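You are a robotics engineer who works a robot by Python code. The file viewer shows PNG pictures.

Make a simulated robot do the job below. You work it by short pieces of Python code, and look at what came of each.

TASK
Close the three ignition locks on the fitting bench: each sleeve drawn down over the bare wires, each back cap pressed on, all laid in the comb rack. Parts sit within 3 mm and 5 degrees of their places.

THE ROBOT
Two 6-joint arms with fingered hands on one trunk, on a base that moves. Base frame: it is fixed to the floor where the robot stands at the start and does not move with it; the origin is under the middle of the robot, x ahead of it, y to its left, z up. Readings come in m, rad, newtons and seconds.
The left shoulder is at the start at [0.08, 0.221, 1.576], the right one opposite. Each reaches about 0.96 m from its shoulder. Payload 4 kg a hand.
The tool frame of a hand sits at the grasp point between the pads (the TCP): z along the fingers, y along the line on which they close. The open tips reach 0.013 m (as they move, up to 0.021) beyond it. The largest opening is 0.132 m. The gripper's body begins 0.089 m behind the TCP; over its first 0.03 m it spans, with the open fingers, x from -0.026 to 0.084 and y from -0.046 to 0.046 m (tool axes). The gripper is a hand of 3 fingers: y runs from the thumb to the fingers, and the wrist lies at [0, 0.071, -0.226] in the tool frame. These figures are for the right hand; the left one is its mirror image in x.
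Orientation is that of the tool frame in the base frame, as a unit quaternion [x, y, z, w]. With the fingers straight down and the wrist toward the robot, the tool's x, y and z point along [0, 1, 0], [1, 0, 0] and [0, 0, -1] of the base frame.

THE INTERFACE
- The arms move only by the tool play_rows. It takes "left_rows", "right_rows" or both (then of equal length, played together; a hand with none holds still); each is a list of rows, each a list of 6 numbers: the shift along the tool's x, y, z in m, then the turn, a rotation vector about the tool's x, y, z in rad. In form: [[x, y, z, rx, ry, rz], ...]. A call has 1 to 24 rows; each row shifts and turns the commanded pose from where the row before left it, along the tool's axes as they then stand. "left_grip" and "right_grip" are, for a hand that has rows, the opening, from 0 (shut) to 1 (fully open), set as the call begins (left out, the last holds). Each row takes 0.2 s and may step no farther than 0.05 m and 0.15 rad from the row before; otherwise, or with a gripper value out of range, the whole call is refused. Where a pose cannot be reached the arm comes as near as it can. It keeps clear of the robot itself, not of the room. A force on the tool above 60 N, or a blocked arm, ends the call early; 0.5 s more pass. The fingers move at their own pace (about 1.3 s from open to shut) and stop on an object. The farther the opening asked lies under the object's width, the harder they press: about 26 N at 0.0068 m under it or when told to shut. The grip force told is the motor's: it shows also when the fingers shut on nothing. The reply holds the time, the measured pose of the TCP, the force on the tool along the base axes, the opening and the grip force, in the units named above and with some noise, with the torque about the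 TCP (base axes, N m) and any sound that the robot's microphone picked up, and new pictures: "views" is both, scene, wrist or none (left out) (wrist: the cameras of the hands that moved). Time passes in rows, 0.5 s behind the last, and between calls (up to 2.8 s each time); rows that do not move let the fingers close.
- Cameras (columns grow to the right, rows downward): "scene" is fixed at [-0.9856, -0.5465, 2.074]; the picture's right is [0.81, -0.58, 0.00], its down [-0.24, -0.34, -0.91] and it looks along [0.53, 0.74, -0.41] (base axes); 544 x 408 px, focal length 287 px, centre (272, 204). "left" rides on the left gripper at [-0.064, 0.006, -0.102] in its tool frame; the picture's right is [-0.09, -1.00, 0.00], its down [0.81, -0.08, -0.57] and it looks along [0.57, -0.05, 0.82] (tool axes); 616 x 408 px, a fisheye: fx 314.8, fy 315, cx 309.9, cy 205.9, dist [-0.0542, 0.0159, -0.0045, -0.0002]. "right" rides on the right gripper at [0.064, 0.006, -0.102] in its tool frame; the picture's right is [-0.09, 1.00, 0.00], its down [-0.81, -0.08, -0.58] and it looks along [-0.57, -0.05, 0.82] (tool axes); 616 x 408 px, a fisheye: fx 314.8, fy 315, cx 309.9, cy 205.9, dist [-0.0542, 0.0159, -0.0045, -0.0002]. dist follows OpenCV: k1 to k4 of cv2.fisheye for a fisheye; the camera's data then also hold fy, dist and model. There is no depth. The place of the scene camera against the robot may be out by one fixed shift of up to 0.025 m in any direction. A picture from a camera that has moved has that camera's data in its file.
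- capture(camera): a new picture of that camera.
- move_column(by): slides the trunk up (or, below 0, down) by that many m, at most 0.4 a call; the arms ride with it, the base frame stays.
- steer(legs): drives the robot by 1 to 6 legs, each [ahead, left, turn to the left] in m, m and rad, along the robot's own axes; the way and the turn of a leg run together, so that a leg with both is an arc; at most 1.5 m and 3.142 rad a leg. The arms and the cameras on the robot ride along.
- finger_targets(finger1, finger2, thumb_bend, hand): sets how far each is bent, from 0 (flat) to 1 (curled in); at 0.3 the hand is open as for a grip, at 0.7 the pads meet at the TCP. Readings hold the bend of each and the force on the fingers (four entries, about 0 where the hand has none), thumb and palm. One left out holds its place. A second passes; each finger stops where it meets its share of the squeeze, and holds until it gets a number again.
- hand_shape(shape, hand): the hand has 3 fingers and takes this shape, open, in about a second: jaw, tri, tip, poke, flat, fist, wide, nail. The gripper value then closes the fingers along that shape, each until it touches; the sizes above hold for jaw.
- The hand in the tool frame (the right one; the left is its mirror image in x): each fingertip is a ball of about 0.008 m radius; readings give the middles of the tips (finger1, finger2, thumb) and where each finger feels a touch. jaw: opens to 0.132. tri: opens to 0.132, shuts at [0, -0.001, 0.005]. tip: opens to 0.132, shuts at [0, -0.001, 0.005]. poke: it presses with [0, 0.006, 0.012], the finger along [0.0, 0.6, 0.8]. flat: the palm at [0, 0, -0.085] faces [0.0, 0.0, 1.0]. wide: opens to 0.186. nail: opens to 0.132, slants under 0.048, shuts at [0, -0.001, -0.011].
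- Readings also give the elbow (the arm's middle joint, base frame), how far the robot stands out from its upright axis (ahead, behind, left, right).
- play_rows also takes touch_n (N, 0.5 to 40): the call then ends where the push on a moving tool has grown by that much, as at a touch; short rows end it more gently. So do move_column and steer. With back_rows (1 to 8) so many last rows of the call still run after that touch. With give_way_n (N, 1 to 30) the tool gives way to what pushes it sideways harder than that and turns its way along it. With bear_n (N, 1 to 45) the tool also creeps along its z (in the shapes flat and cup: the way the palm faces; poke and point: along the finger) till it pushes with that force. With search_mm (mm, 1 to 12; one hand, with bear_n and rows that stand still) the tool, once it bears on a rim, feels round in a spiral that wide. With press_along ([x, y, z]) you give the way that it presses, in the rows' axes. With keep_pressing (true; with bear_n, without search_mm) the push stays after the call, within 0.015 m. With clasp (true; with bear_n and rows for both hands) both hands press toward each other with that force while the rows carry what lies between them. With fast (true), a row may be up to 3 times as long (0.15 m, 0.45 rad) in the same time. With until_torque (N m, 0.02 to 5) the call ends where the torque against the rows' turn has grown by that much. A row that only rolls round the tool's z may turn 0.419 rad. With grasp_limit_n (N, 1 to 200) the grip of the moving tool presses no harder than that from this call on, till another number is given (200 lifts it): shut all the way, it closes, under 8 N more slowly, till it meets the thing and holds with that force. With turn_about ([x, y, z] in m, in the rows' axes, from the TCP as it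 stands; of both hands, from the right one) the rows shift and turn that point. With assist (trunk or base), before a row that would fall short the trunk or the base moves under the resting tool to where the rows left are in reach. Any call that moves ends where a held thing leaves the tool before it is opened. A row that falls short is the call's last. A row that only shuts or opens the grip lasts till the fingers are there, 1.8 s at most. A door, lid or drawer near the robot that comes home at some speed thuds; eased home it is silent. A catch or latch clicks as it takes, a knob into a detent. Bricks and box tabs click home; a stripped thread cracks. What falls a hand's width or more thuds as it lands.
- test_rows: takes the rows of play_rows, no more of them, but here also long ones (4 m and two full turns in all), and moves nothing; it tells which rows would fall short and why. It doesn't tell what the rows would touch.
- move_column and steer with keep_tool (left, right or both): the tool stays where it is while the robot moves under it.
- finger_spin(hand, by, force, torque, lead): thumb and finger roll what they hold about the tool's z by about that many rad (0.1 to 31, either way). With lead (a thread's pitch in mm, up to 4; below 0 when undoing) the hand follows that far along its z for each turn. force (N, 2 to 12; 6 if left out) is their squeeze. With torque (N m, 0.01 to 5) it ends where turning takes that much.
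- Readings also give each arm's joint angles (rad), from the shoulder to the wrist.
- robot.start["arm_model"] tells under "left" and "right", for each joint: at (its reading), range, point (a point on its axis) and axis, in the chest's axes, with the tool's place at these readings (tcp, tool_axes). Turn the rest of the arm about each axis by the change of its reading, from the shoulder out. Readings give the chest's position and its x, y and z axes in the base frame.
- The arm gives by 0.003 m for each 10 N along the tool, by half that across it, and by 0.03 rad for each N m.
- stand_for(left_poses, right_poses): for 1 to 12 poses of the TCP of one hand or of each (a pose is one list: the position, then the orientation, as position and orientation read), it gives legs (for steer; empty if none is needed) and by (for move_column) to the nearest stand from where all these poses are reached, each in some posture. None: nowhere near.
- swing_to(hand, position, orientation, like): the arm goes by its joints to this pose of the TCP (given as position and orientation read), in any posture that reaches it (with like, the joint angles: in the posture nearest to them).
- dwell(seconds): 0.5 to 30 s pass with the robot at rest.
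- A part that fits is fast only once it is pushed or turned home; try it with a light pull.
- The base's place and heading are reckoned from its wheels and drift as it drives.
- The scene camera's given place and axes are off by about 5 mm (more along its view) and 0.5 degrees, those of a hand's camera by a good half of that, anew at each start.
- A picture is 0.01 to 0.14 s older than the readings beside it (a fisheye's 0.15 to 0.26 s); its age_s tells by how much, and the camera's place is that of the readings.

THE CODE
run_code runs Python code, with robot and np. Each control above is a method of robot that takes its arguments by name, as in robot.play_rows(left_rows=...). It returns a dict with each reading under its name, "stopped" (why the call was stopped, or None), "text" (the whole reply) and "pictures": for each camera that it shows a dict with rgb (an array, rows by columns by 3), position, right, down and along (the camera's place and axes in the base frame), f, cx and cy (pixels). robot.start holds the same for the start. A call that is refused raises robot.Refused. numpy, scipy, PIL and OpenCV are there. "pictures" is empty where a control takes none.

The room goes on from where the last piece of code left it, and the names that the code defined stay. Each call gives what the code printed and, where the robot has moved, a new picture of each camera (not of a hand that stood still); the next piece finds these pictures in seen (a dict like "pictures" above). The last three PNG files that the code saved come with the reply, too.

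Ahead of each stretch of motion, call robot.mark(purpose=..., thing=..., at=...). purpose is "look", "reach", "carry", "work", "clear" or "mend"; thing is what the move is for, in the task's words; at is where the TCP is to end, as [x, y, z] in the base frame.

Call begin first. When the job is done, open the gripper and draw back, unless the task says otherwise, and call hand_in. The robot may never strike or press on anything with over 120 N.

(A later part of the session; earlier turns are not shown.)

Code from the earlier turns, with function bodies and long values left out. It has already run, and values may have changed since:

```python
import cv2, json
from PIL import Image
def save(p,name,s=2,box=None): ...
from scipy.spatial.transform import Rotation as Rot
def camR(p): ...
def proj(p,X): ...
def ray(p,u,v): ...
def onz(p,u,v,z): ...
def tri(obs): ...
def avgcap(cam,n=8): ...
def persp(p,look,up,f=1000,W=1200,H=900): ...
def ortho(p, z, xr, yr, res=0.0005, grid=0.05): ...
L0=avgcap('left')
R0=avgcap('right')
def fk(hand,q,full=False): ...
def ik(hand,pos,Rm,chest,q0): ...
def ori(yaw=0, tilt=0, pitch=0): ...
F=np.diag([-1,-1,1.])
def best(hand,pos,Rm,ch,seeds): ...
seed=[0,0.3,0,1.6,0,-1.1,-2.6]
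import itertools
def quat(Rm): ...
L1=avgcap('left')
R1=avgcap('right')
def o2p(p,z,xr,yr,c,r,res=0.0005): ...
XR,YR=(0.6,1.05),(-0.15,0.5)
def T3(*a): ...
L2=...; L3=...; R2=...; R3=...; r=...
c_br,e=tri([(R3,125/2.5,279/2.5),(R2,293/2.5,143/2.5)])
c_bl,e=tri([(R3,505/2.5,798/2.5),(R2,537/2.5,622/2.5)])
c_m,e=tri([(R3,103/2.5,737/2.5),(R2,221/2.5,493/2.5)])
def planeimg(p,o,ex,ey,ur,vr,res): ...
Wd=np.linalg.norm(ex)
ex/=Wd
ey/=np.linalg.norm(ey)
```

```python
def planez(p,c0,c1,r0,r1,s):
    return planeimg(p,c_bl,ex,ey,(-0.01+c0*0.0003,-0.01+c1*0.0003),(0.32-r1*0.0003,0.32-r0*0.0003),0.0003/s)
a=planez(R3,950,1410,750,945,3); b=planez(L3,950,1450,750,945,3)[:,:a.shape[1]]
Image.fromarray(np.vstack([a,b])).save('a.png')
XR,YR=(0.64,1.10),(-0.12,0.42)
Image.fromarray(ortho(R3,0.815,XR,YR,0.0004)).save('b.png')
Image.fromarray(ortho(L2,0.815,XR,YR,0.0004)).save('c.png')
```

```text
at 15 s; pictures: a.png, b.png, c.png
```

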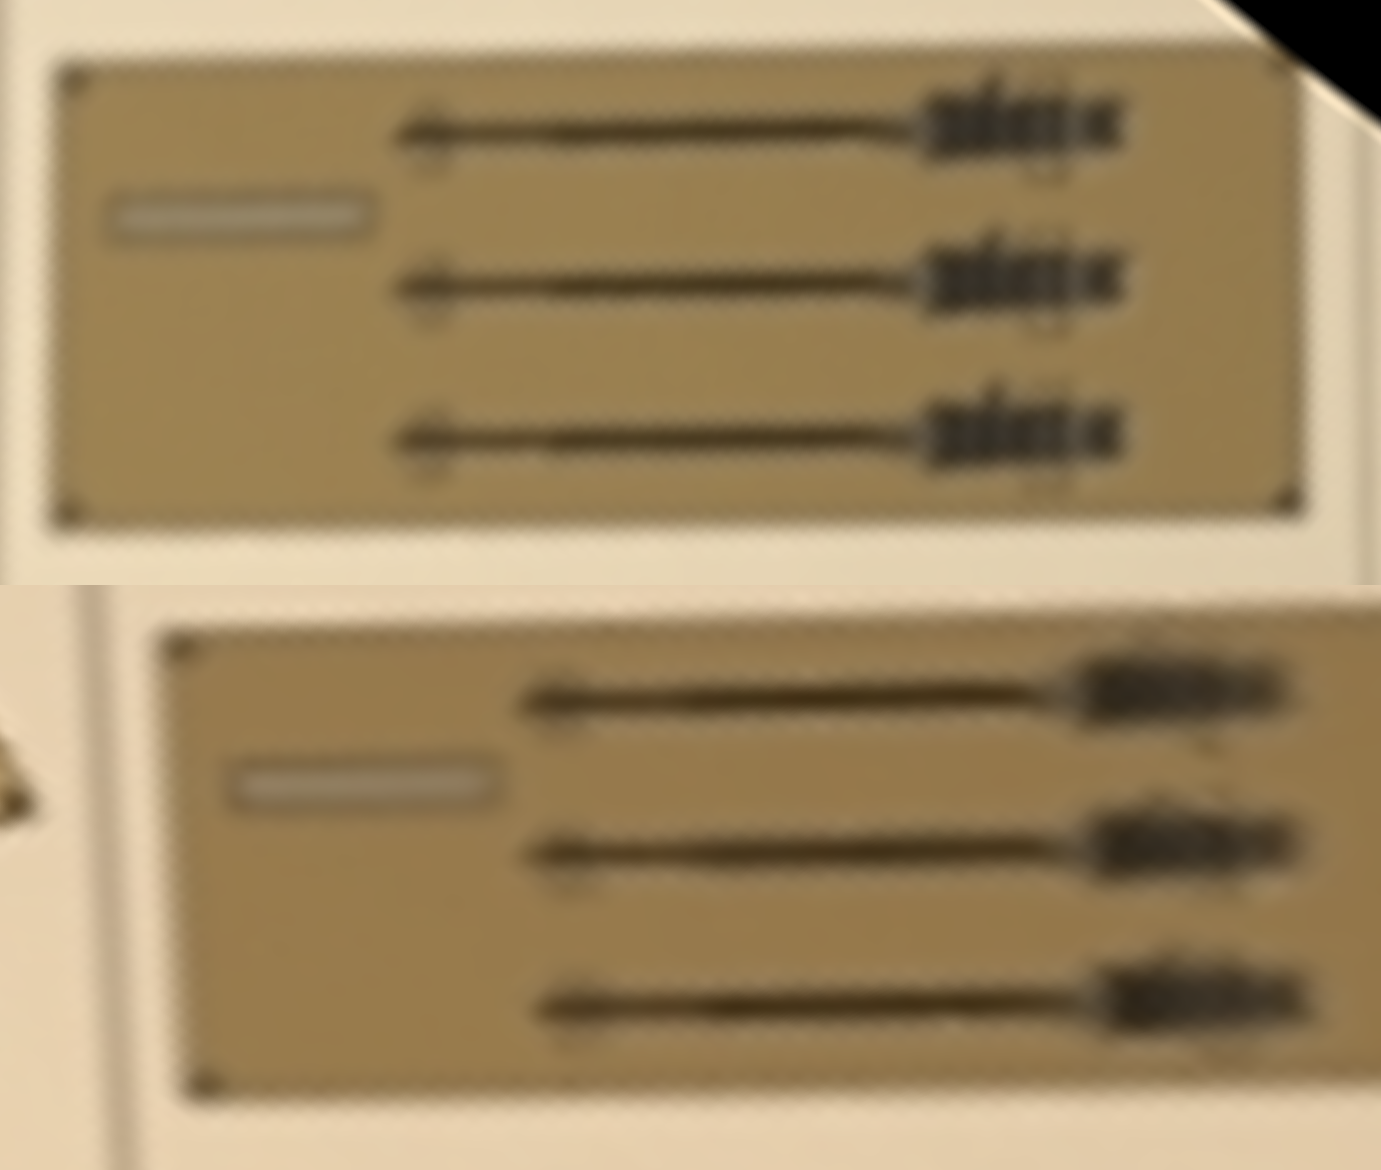

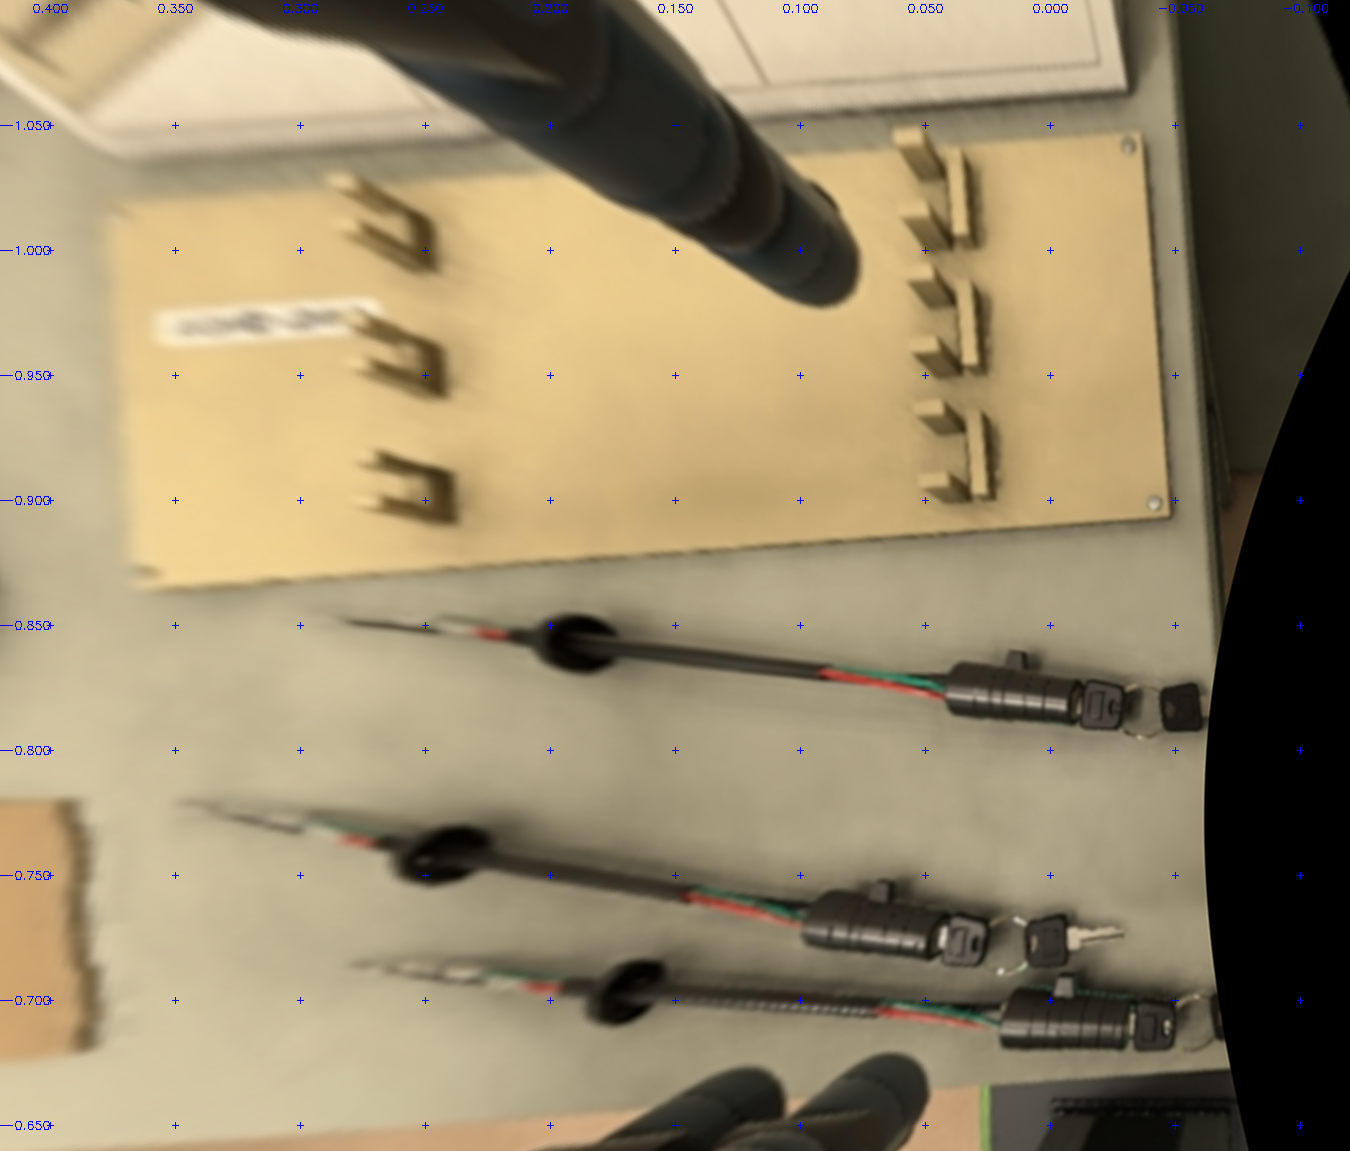

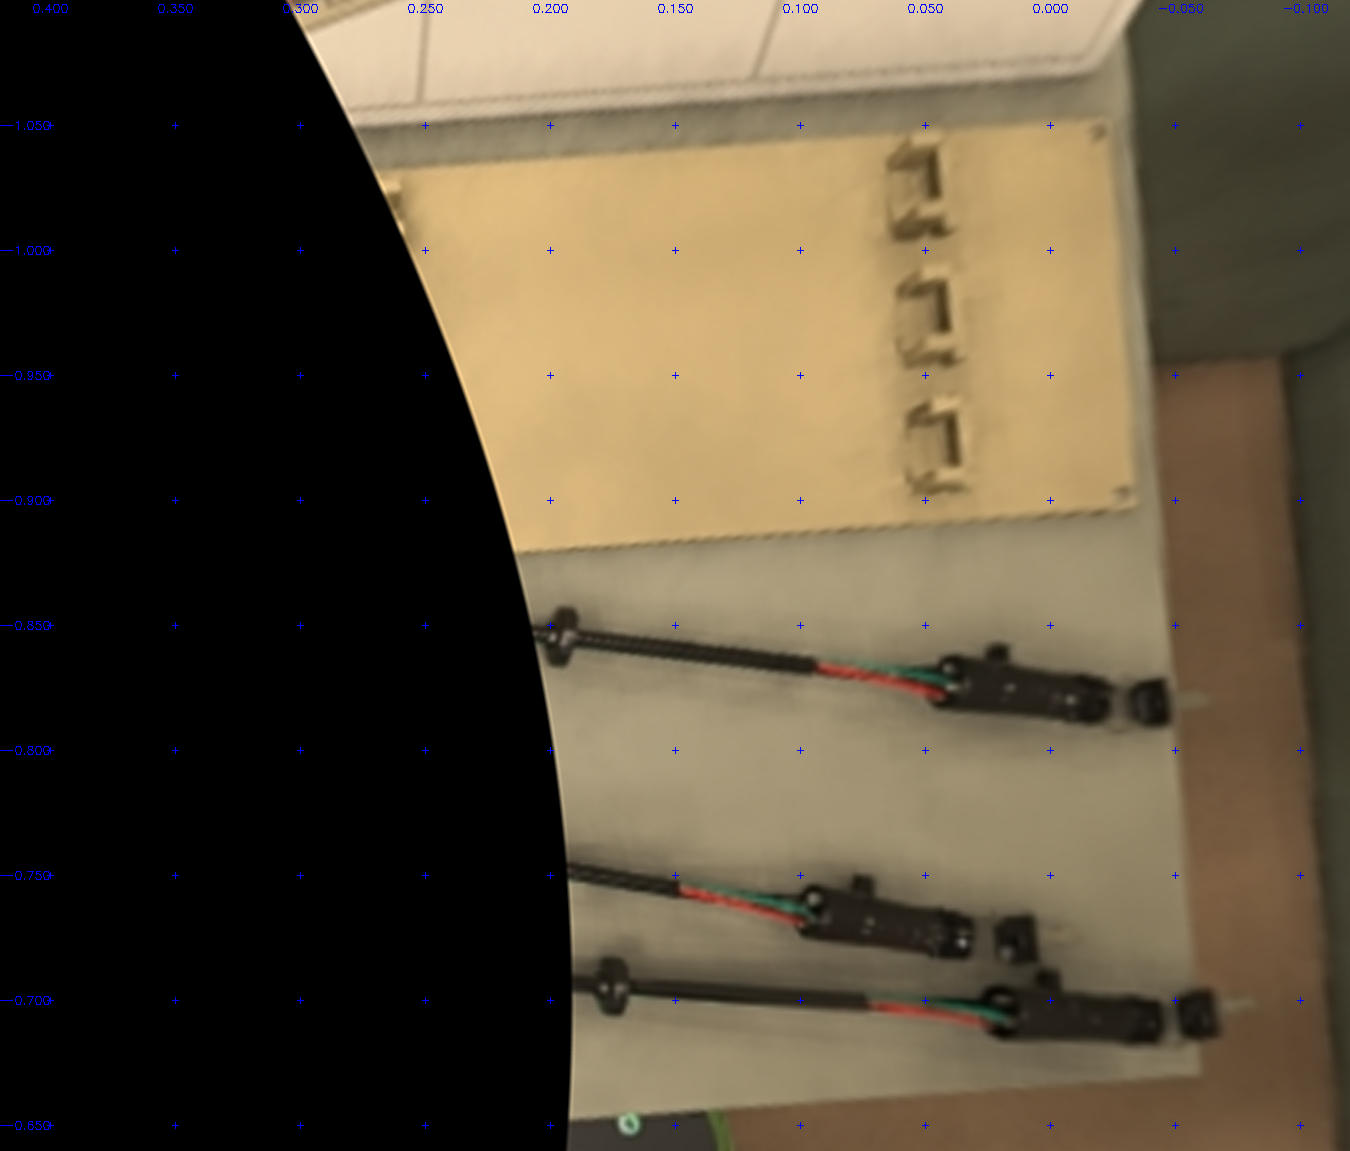

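```python
def crop(p,box,s,gamma=1.0,tick=10):
    im=np.asarray(p['rgb']).astype(np.float32)/255
    x0,y0,x1,y1=box
    U,V=np.meshgrid(x0+np.arange(int((x1-x0)*s))/s,y0+np.arange(int((y1-y0)*s))/s)
    o=cv2.remap(im,U.astype(np.float32),V.astype(np.float32),cv2.INTER_LANCZOS4)
    o=np.ascontiguousarray((np.clip(o,0,1)**gamma*255).astype(np.uint8))
    if tick:
        for x in range(int(np.ceil(x0/tick))*tick,x1,tick):
            c=int((x-x0)*s); cv2.line(o,(c,0),(c,8),(0,0,255),1); cv2.putText(o,str(x),(c-12,20),0,0.4,(0,0,255),1)
        for y in range(int(np.ceil(y0/tick))*tick,y1,tick):
            c=int((y-y0)*s); cv2.line(o,(0,c),(8,c),(0,0,255),1); cv2.putText(o,str(y),(10,c+4),0,0.4,(0,0,255),1)
    return o
def out(im,name): Image.fromarray(im).save(name)
R3=avgcap('right',24); L3=avgcap('left',24)
out(crop(R3,(80,100,230,195),10),'a.png')
out(crop(R3,(260,0,350,190),6,0.6),'b.png')
out(crop(L3,(200,40,440,235),6,0.6),'c.png')
```

```text
at 15 s; pictures: a.png, b.png, c.png
```

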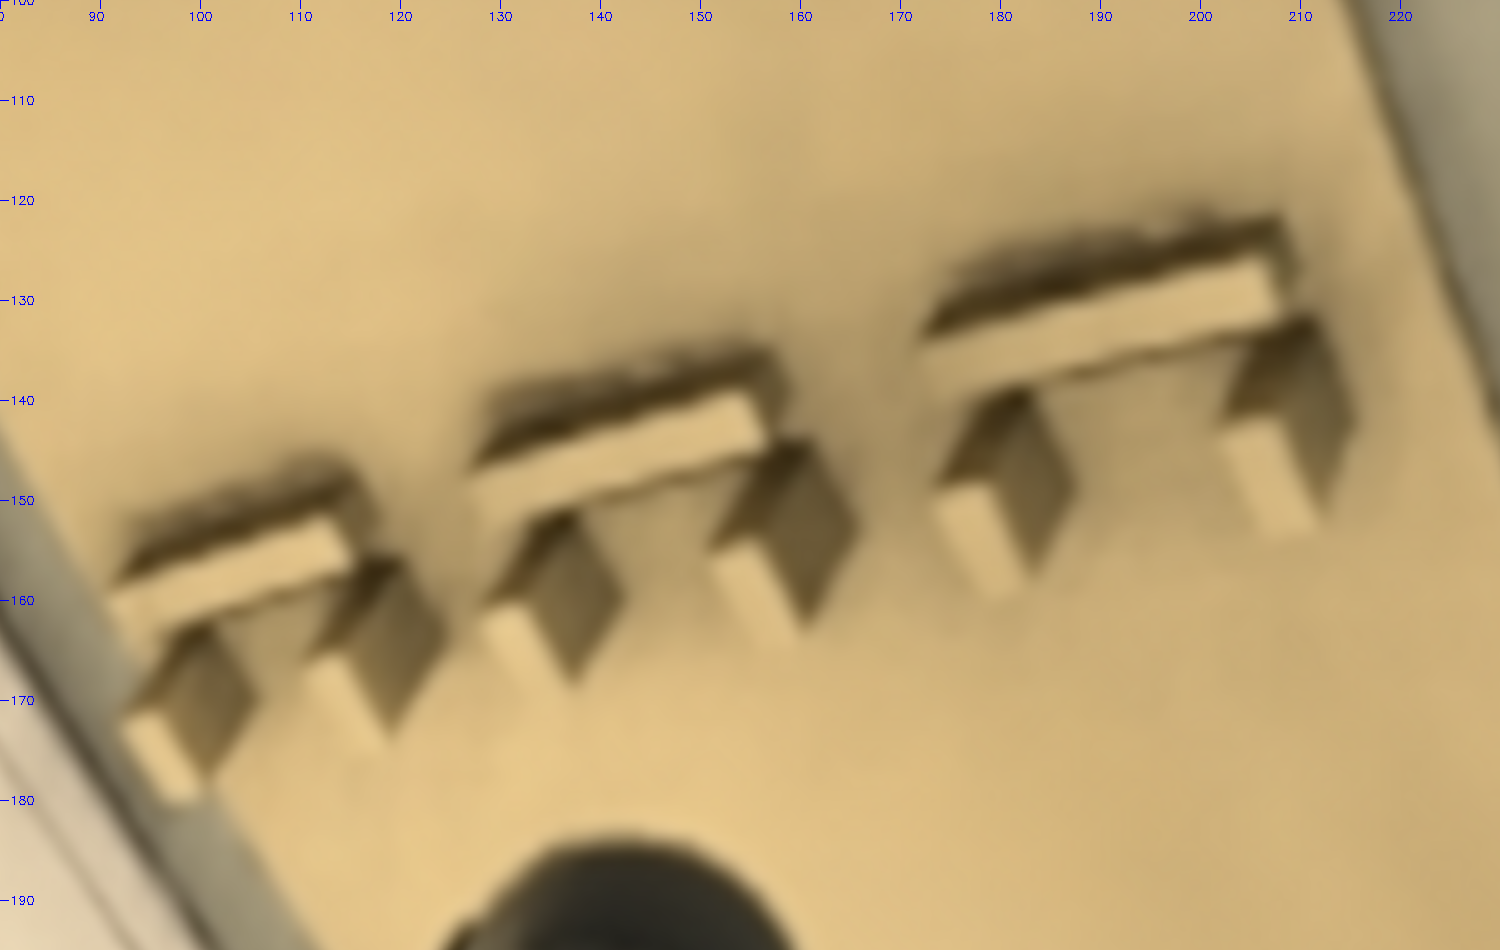

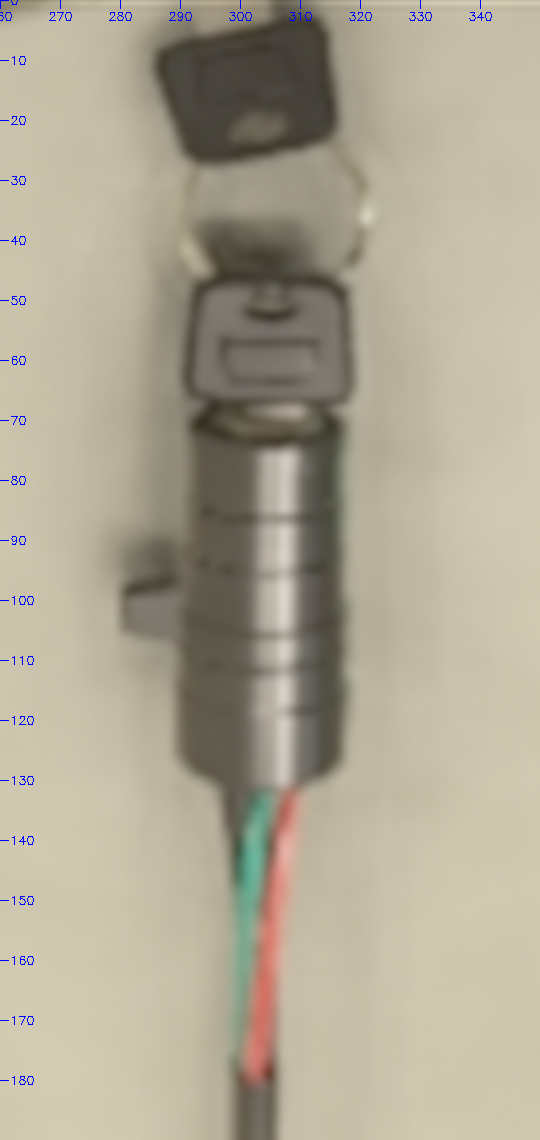

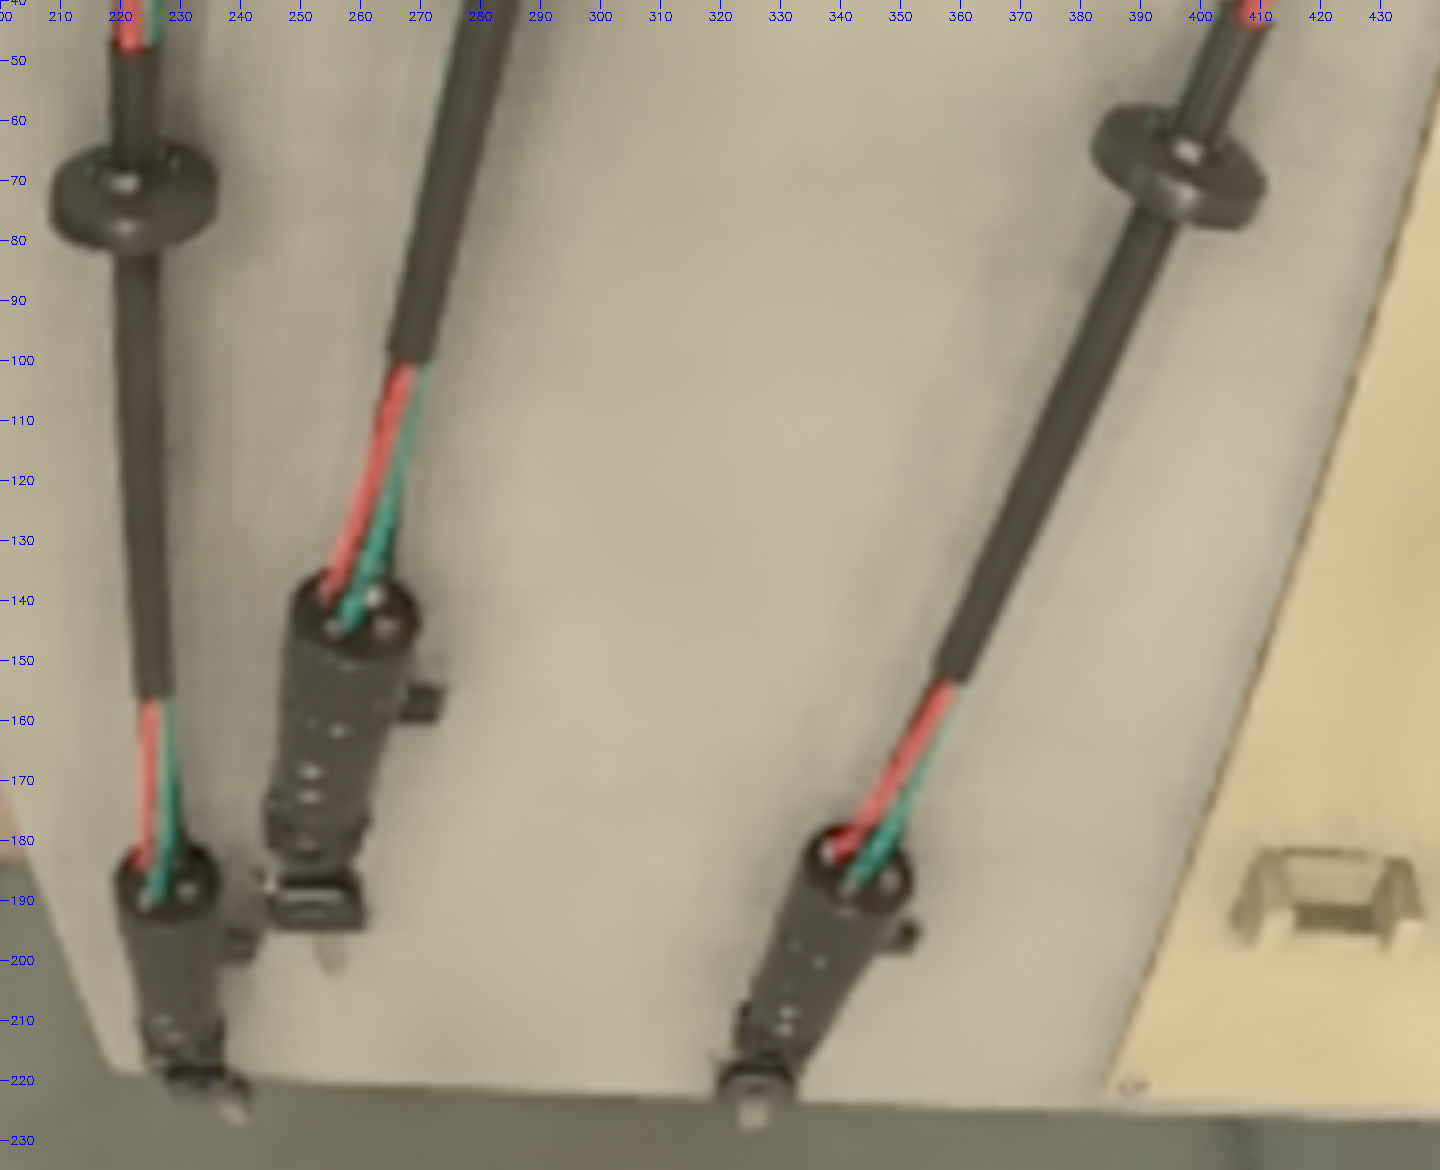

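```python
def sheet(items,half=14,s=10,cols=5,gamma=0.8):
    tiles=[]
    for name,p,u,v in items:
        u0,v0=int(round(u)),int(round(v))
        t=crop(p,(u0-half,v0-half,u0+half,v0+half),s,gamma,tick=5)
        cv2.drawMarker(t,(int((u-u0+half)*s),int((v-v0+half)*s)),(0,255,255),cv2.MARKER_CROSS,14,1)
        cv2.putText(t,name,(40,t.shape[0]-8),0,0.5,(255,0,0),1)
        t[-1]=0;t[:,-1]=0
        tiles.append(t)
    while len(tiles)%cols: tiles.append(np.zeros_like(tiles[0]))
    return np.vstack([np.hstack(tiles[i:i+cols]) for i in range(0,len(tiles),cols)])
V={'L0':L0,'R0':R0,'L1':L1,'R1':R1,'L2':L2,'R2':R2,'L3':L3,'R3':R3}
g={'sFR':[0.899,-0.038,0.809],'sBR':[1.047,-0.027,0.809],'sFL':[0.874,0.376,0.809],'sBL':[1.022,0.386,0.809],
   'Af':[0.832,0.092,0.815],'Bf':[0.743,0.147,0.815],'Cf':[0.697,0.072,0.815],
   'Ab':[0.848,0.217,0.815],'Bb':[0.765,0.270,0.815],'Cb':[0.707,0.196,0.815]}
it=[]
for k,X in g.items():
    for n in ['R2','R3','L2','L3']:
        u,v=proj(V[n],X)
        if 3<u<613 and 3<v<405: it.append((k+' '+n,V[n],u,v))
print([(a,round(c,1),round(d,1)) for a,b,c,d in it])
out(sheet(it[:15]),'a.png'); out(sheet(it[15:]),'b.png')
```

```text
[('sFR R2', np.float64(236.8), np.float64(13.5)), ('sFR R3', np.float64(192.9), np.float64(50.9)), ('sFR L2', np.float64(374.2), np.float64(141.6)), ('sFR L3', np.float64(386.4), np.float64(220.7)), ('sBR R2', np.float64(134.9), np.float64(49.4)), ('sBR R3', np.float64(64.9), np.float64(105.9)), ('sBR L2', np.float64(453.1), np.float64(148.8)), ('sBR L3', np.float64(478.4), np.float64(223.2)), ('sFL R2', np.float64(297.8), np.float64(238.5)), ('sFL R3', np.float64(295.6), np.float64(314.7)), ('sBL R2', np.float64(225.9), np.float64(246.0)), ('sBL R3', np.float64(212.5), np.float64(317.7)), ('Af R2', np.float64(304.1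), np.float64(100.8)), ('Af R3', np.float64(301.7), np.float64(180.0)), ('Af L2', np.float64(348.4), np.float64(72.7)), ('Af L3', np.float64(359.4), np.float64(151.4)), ('Bf R2', np.float64(371.2), np.float64(131.1)), ('Bf R3', np.float64(394.1), np.float64(214.6)), ('Bf L2', np.float64(285.4), np.float64(31.2)), ('Bf L3', np.float64(269.5), np.float64(98.1)), ('Cf R2', np.float64(405.6), np.float64(82.1)), ('Cf R3', np.float64(448.9), np.float64(153.1)), ('Cf L2', np.float64(250.5), np.float64(76.6)), ('Cf L3', np.float64(226.1), np.float64(154.3)), ('Ab R2', np.float64(302.2), np.float64(174.9)), ('Ab R3', np.float64(299.9), np.float64(261.9)), ('Ab L3', np.float64(410.2), np.float64(43.2)), ('Bb R2', np.float64(355.8), np.float64(195.7)), ('Bb R3', np.float64(367.2), np.float64(279.7)), ('Cb R2', np.float64(393.5), np.float64(157.4)), ('Cb R3', np.float64(419.0), np.float64(241.0)), ('Cb L3', np.float64(225.1), np.float64(47.9))]
at 15 s; pictures: a.png, b.png
```

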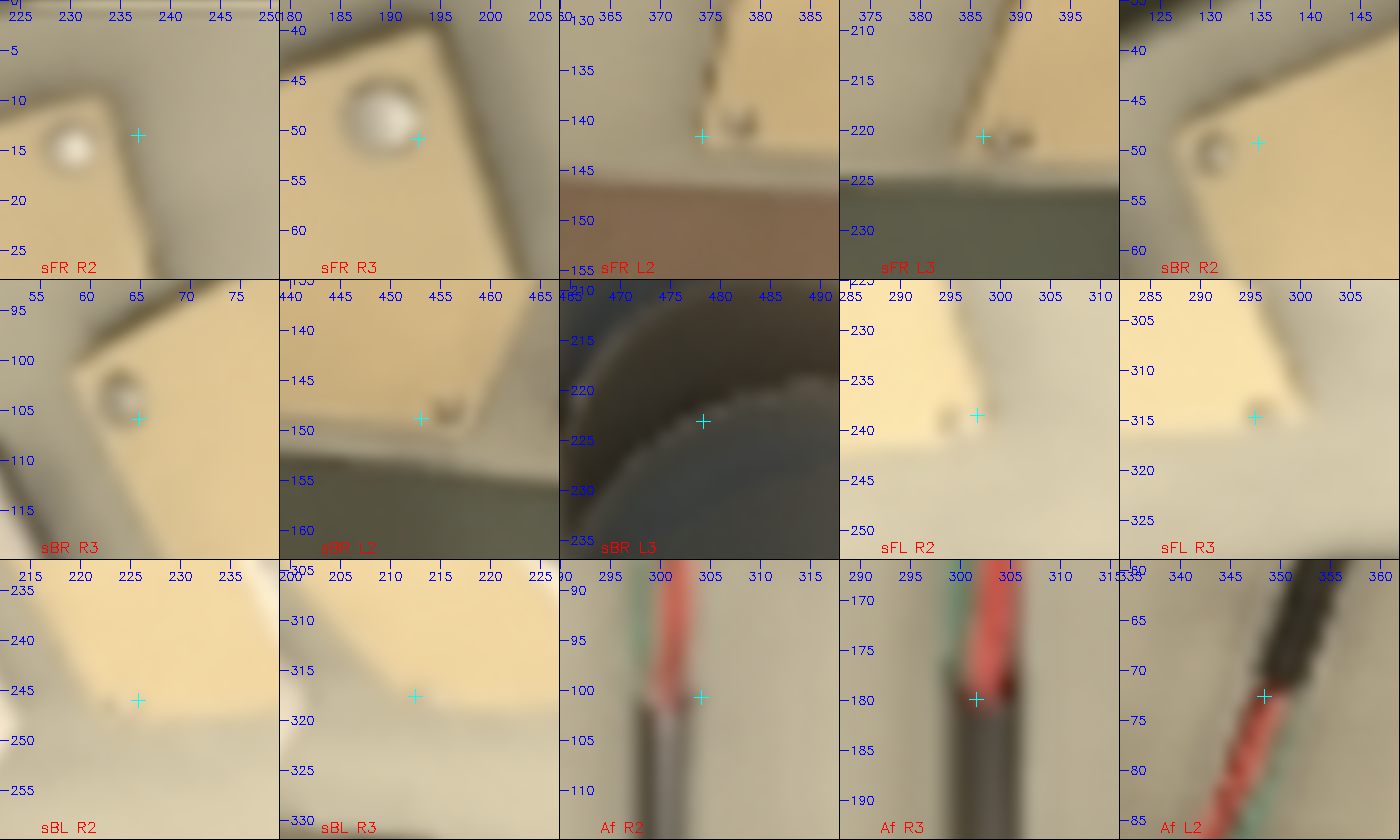

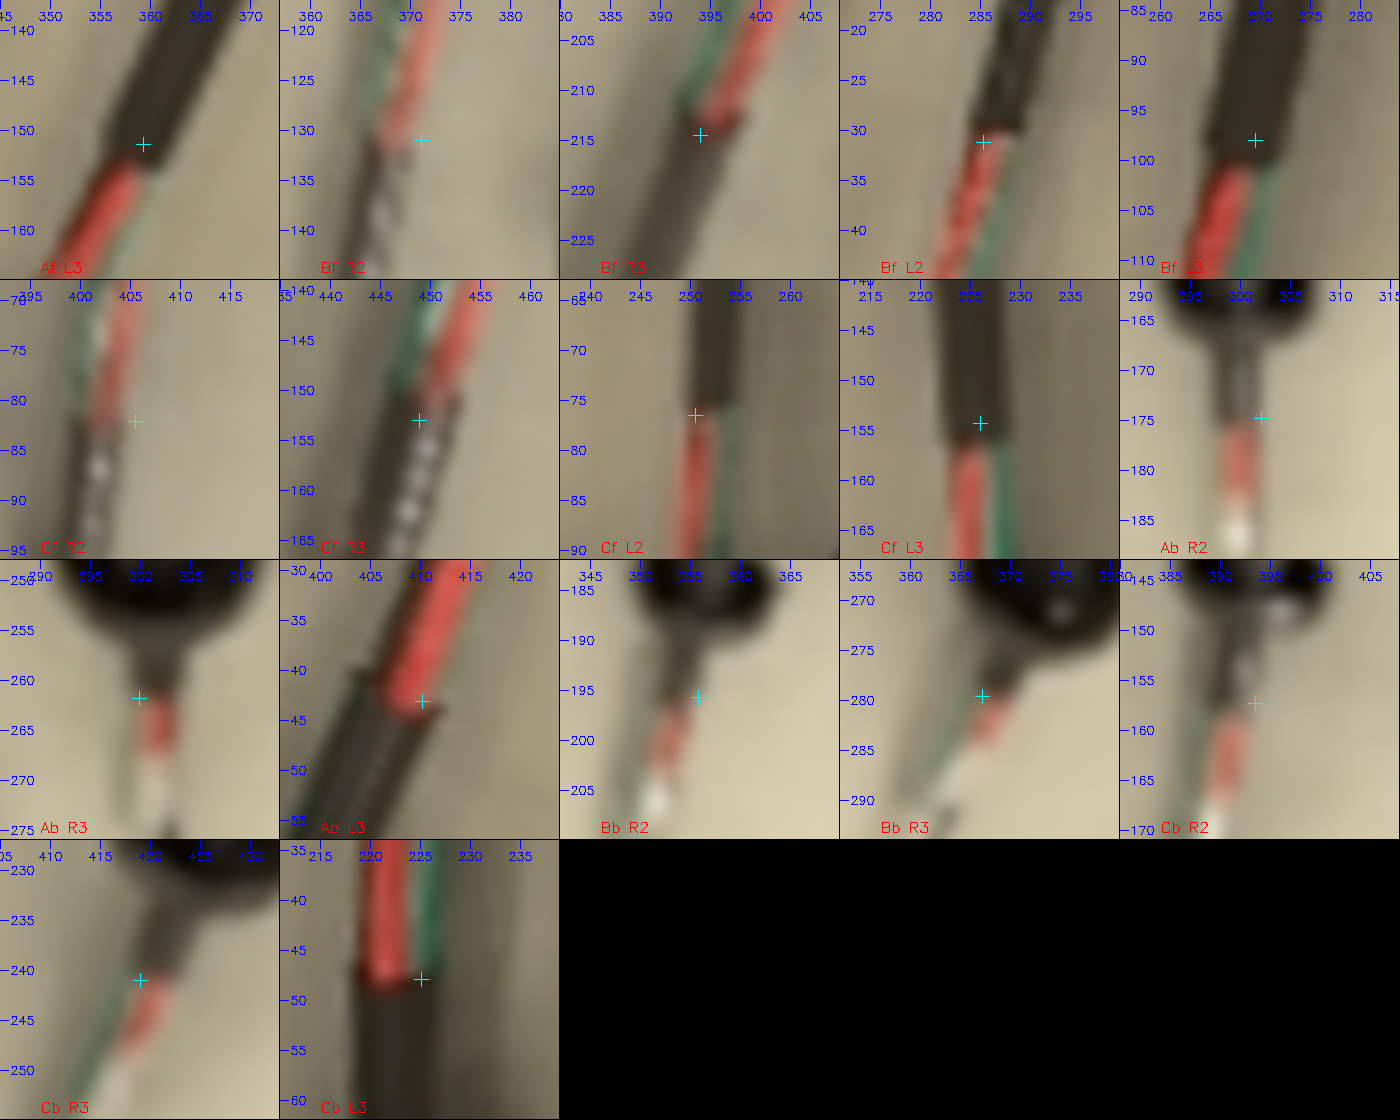

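```python
r3=r
def toolR(rd,hand): return Rot.from_quat(rd[hand+'_orientation']).as_matrix()
def tipsW(rd,hand): return np.array(rd[hand+'_position'])+np.array(rd[hand+'_fingertips'])@toolR(rd,hand).T
def sphere_outline(p,C,rad,n=40):
    d=C-p['position']; L=np.linalg.norm(d); d=d/L
    a=np.cross(d,[0.3,0.2,0.9]); a/=np.linalg.norm(a); b=np.cross(d,a)
    t=np.linspace(0,2*np.pi,n); rr=rad*L/np.sqrt(L*L-rad*rad)
    return proj(p,C+rr*(np.cos(t)[:,None]*a+np.sin(t)[:,None]*b))
def drawon(im,box,s,uv,col=(0,255,255),closed=False):
    pts=((np.asarray(uv)-np.array(box[:2]))*s*16).astype(np.int32)
    cv2.polylines(im,[pts.reshape(-1,1,2)],closed,col,1,cv2.LINE_AA,4)
tiles=[]
for p,own,oth in [(R3,'right','left'),(L3,'left','right')]:
    row=[]
    for C in list(tipsW(r3,own))+list(tipsW(r3,oth)[[0,2]]):
        u,v=proj(p,C); box=(int(u)-28,int(v)-28,int(u)+28,int(v)+28)
        t=crop(p,box,5,0.6); drawon(t,box,5,sphere_outline(p,C,0.008)); row.append(t)
        print(own,round(u,1),round(v,1))
    tiles.append(np.hstack(row))
out(np.vstack(tiles),'a.png')
for p,h in [(R3,'right'),(L3,'left')]:
    Rm=toolR(r3,h); print(Rm.T@(p['position']-r3[h+'_position']),camR(p)@Rm)
print(R2['position'],R3['position'],camR(R2),camR(R3))
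```

```text
right 481.9 150.0
right 471.3 200.2
right 145.2 204.2
right 442.7 359.9
right 295.1 377.7
left 134.4 143.9
left 144.9 193.9
left 475.8 197.4
left 261.0 297.4
left 399.8 302.7
[ 0.0662  0.0066 -0.1021] [[-0.0918  0.9958 -0.0023]
 [-0.8154 -0.0765 -0.5738]
 [-0.5716 -0.0508  0.819 ]]
[-0.0621  0.0061 -0.1012] [[-0.0935 -0.9956  0.0009]
 [ 0.8133 -0.0769 -0.5767]
 [ 0.5743 -0.0532  0.8169]]
[ 0.8146 -0.0869  1.1896] [ 0.8117 -0.0877  1.0299] [[-0.9955  0.0928  0.0182]
 [ 0.0786  0.7044  0.7054]
 [ 0.0526  0.7037 -0.7086]] [[-0.9957  0.0916  0.0167]
 [ 0.0767  0.7055  0.7046]
 [ 0.0528  0.7028 -0.7094]]
at 15 s; pictures: a.png
```

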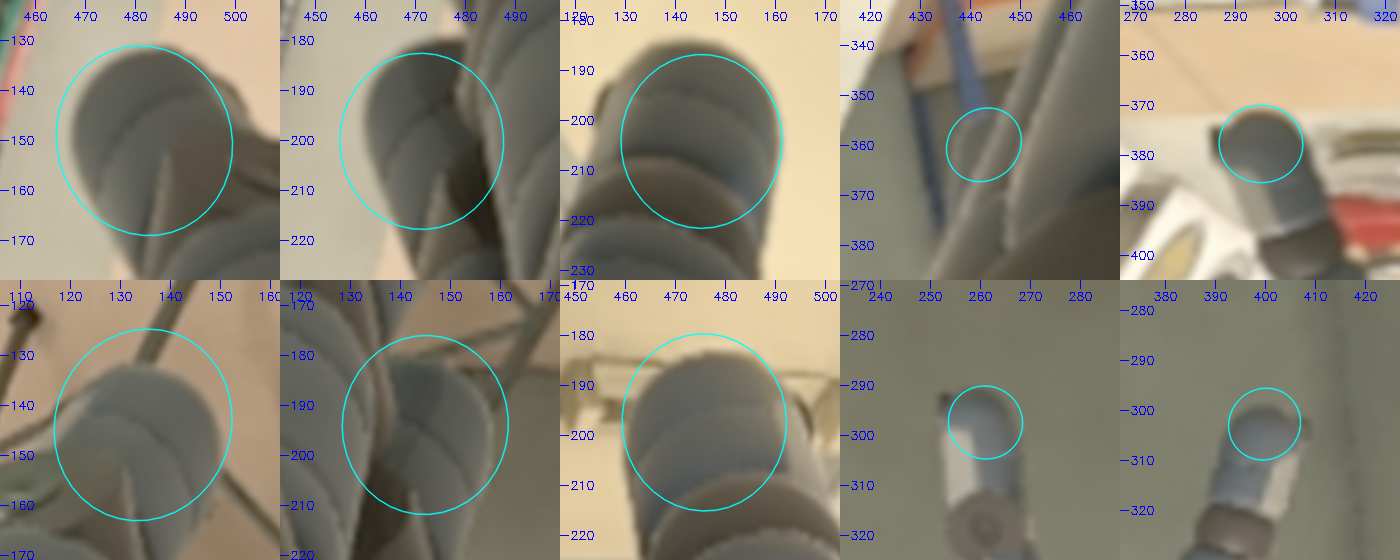

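```python
for cam in ['right','left']:
    cs=[robot.capture(camera=cam) for i in range(12)]
    ps=[c['pictures'][cam] for c in cs]
    print(np.mean([p['position'] for p in ps],0),np.std([p['position'] for p in ps],0),np.std([p['along'] for p in ps],0),[p['age_s'] for p in ps][:3],np.std(np.array([p['rgb'] for p in ps],float),0).mean())
print(cs[0]['text'],cs[0]['taken'])
print(seen['right']['position'],seen['left']['position'],R3['position'],L3['position'])
```

```text
[ 0.8117 -0.0877  1.0299] [0. 0. 0.] [0. 0. 0.] [0.207, 0.207, 0.207] 5.490286251267708
[0.7713 0.3073 1.0354] [0. 0. 0.] [0. 0. 0.] [0.22, 0.22, 0.22] 4.618016760798724
taken 
[ 0.8117 -0.0877  1.0299] [0.7713 0.3073 1.0354] [ 0.8117 -0.0877  1.0299] [0.7713 0.3073 1.0354]
at 15 s; pictures: none, as the robot has not moved
```

```python
obs={'sFR':{'R2':(230.4,14.7),'R3':(189.5,48.9),'L2':(377.9,140.5),'L3':(388.8,221.0)},
'sBR':{'R2':(130.7,50.4),'R3':(63.4,104.0),'L2':(455.7,148.2)},
'sFL':{'R2':(295.2,239.2),'R3':(296.2,314.3)},
'Af':{'R2':(300.5,100.8),'R3':(302.6,178.2),'L2':(350.0,71.0),'L3':(358.3,152.7)},
'Bf':{'R2':(368.0,131.2),'R3':(395.3,212.8),'L2':(286.8,30.0),'L3':(268.0,100.2)},
'Cf':{'R2':(402.2,82.0),'R3':(449.6,150.7),'L2':(252.4,76.0),'L3':(225.5,156.3)},
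'Ab':{'R2':(300.0,175.5),'R3':(301.5,261.8),'L3':(407.7,41.8)},
'Bb':{'R2':(353.5,196.5),'R3':(368.5,279.8)},
'Cb':{'R2':(391.0,158.3),'R3':(420.3,240.5),'L3':(222.6,47.5)}}
for k,o in obs.items():
    if 'R3' in o and 'L3' in o: print(k,tri([(V[n],*o[n]) for n in ['R3','L3']]))
    if 'R2' in o and 'L2' in o: print('   2:',k,tri([(V[n],*o[n]) for n in ['R2','L2']]))
out(crop(L3,(455,0,610,85),9),'a.png')
out(crop(R3,(175,262,285,300),13),'b.png')
out(crop(L3,(395,172,515,210),12),'c.png')
```

```text
sFR (array([ 0.9025, -0.0399,  0.8078]), [array([-0.9,  0.4]), array([-0.5, -0.2])])
   2: sFR (array([ 0.9068, -0.0378,  0.8054]), [array([ 0.8, -0.3]), array([0.6, 0.1])])
   2: sBR (array([ 1.0547, -0.0273,  0.806 ]), [array([ 0.6, -0.3]), array([0.5, 0.2])])
Af (array([0.8311, 0.0901, 0.815 ]), [array([-0.2,  0.1]), array([-0.2, -0. ])])
   2: Af (array([0.8356, 0.0931, 0.8113]), [array([ 1. , -0.2]), array([0.9, 0.1])])
Bf (array([0.7418, 0.1446, 0.8149]), [array([ 0.1, -0. ]), array([ 0.1, -0. ])])
   2: Bf (array([0.7459, 0.1482, 0.8129]), [array([ 0.9, -0.1]), array([ 1. , -0.1])])
Cf (array([0.6965, 0.0693, 0.8152]), [array([0.4, 0.1]), array([ 0.3, -0.1])])
   2: Cf (array([0.7003, 0.0724, 0.8135]), [array([0.7, 0. ]), array([ 0.6, -0.1])])
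Ab (array([0.846 , 0.2175, 0.8146]), [array([ 0.1, -0. ]), array([0.2, 0.1])])
Cb (array([0.705 , 0.1962, 0.8144]), [array([0.2, 0. ]), array([ 0.3, -0.1])])
at 15 s; pictures: a.png, b.png, c.png
```

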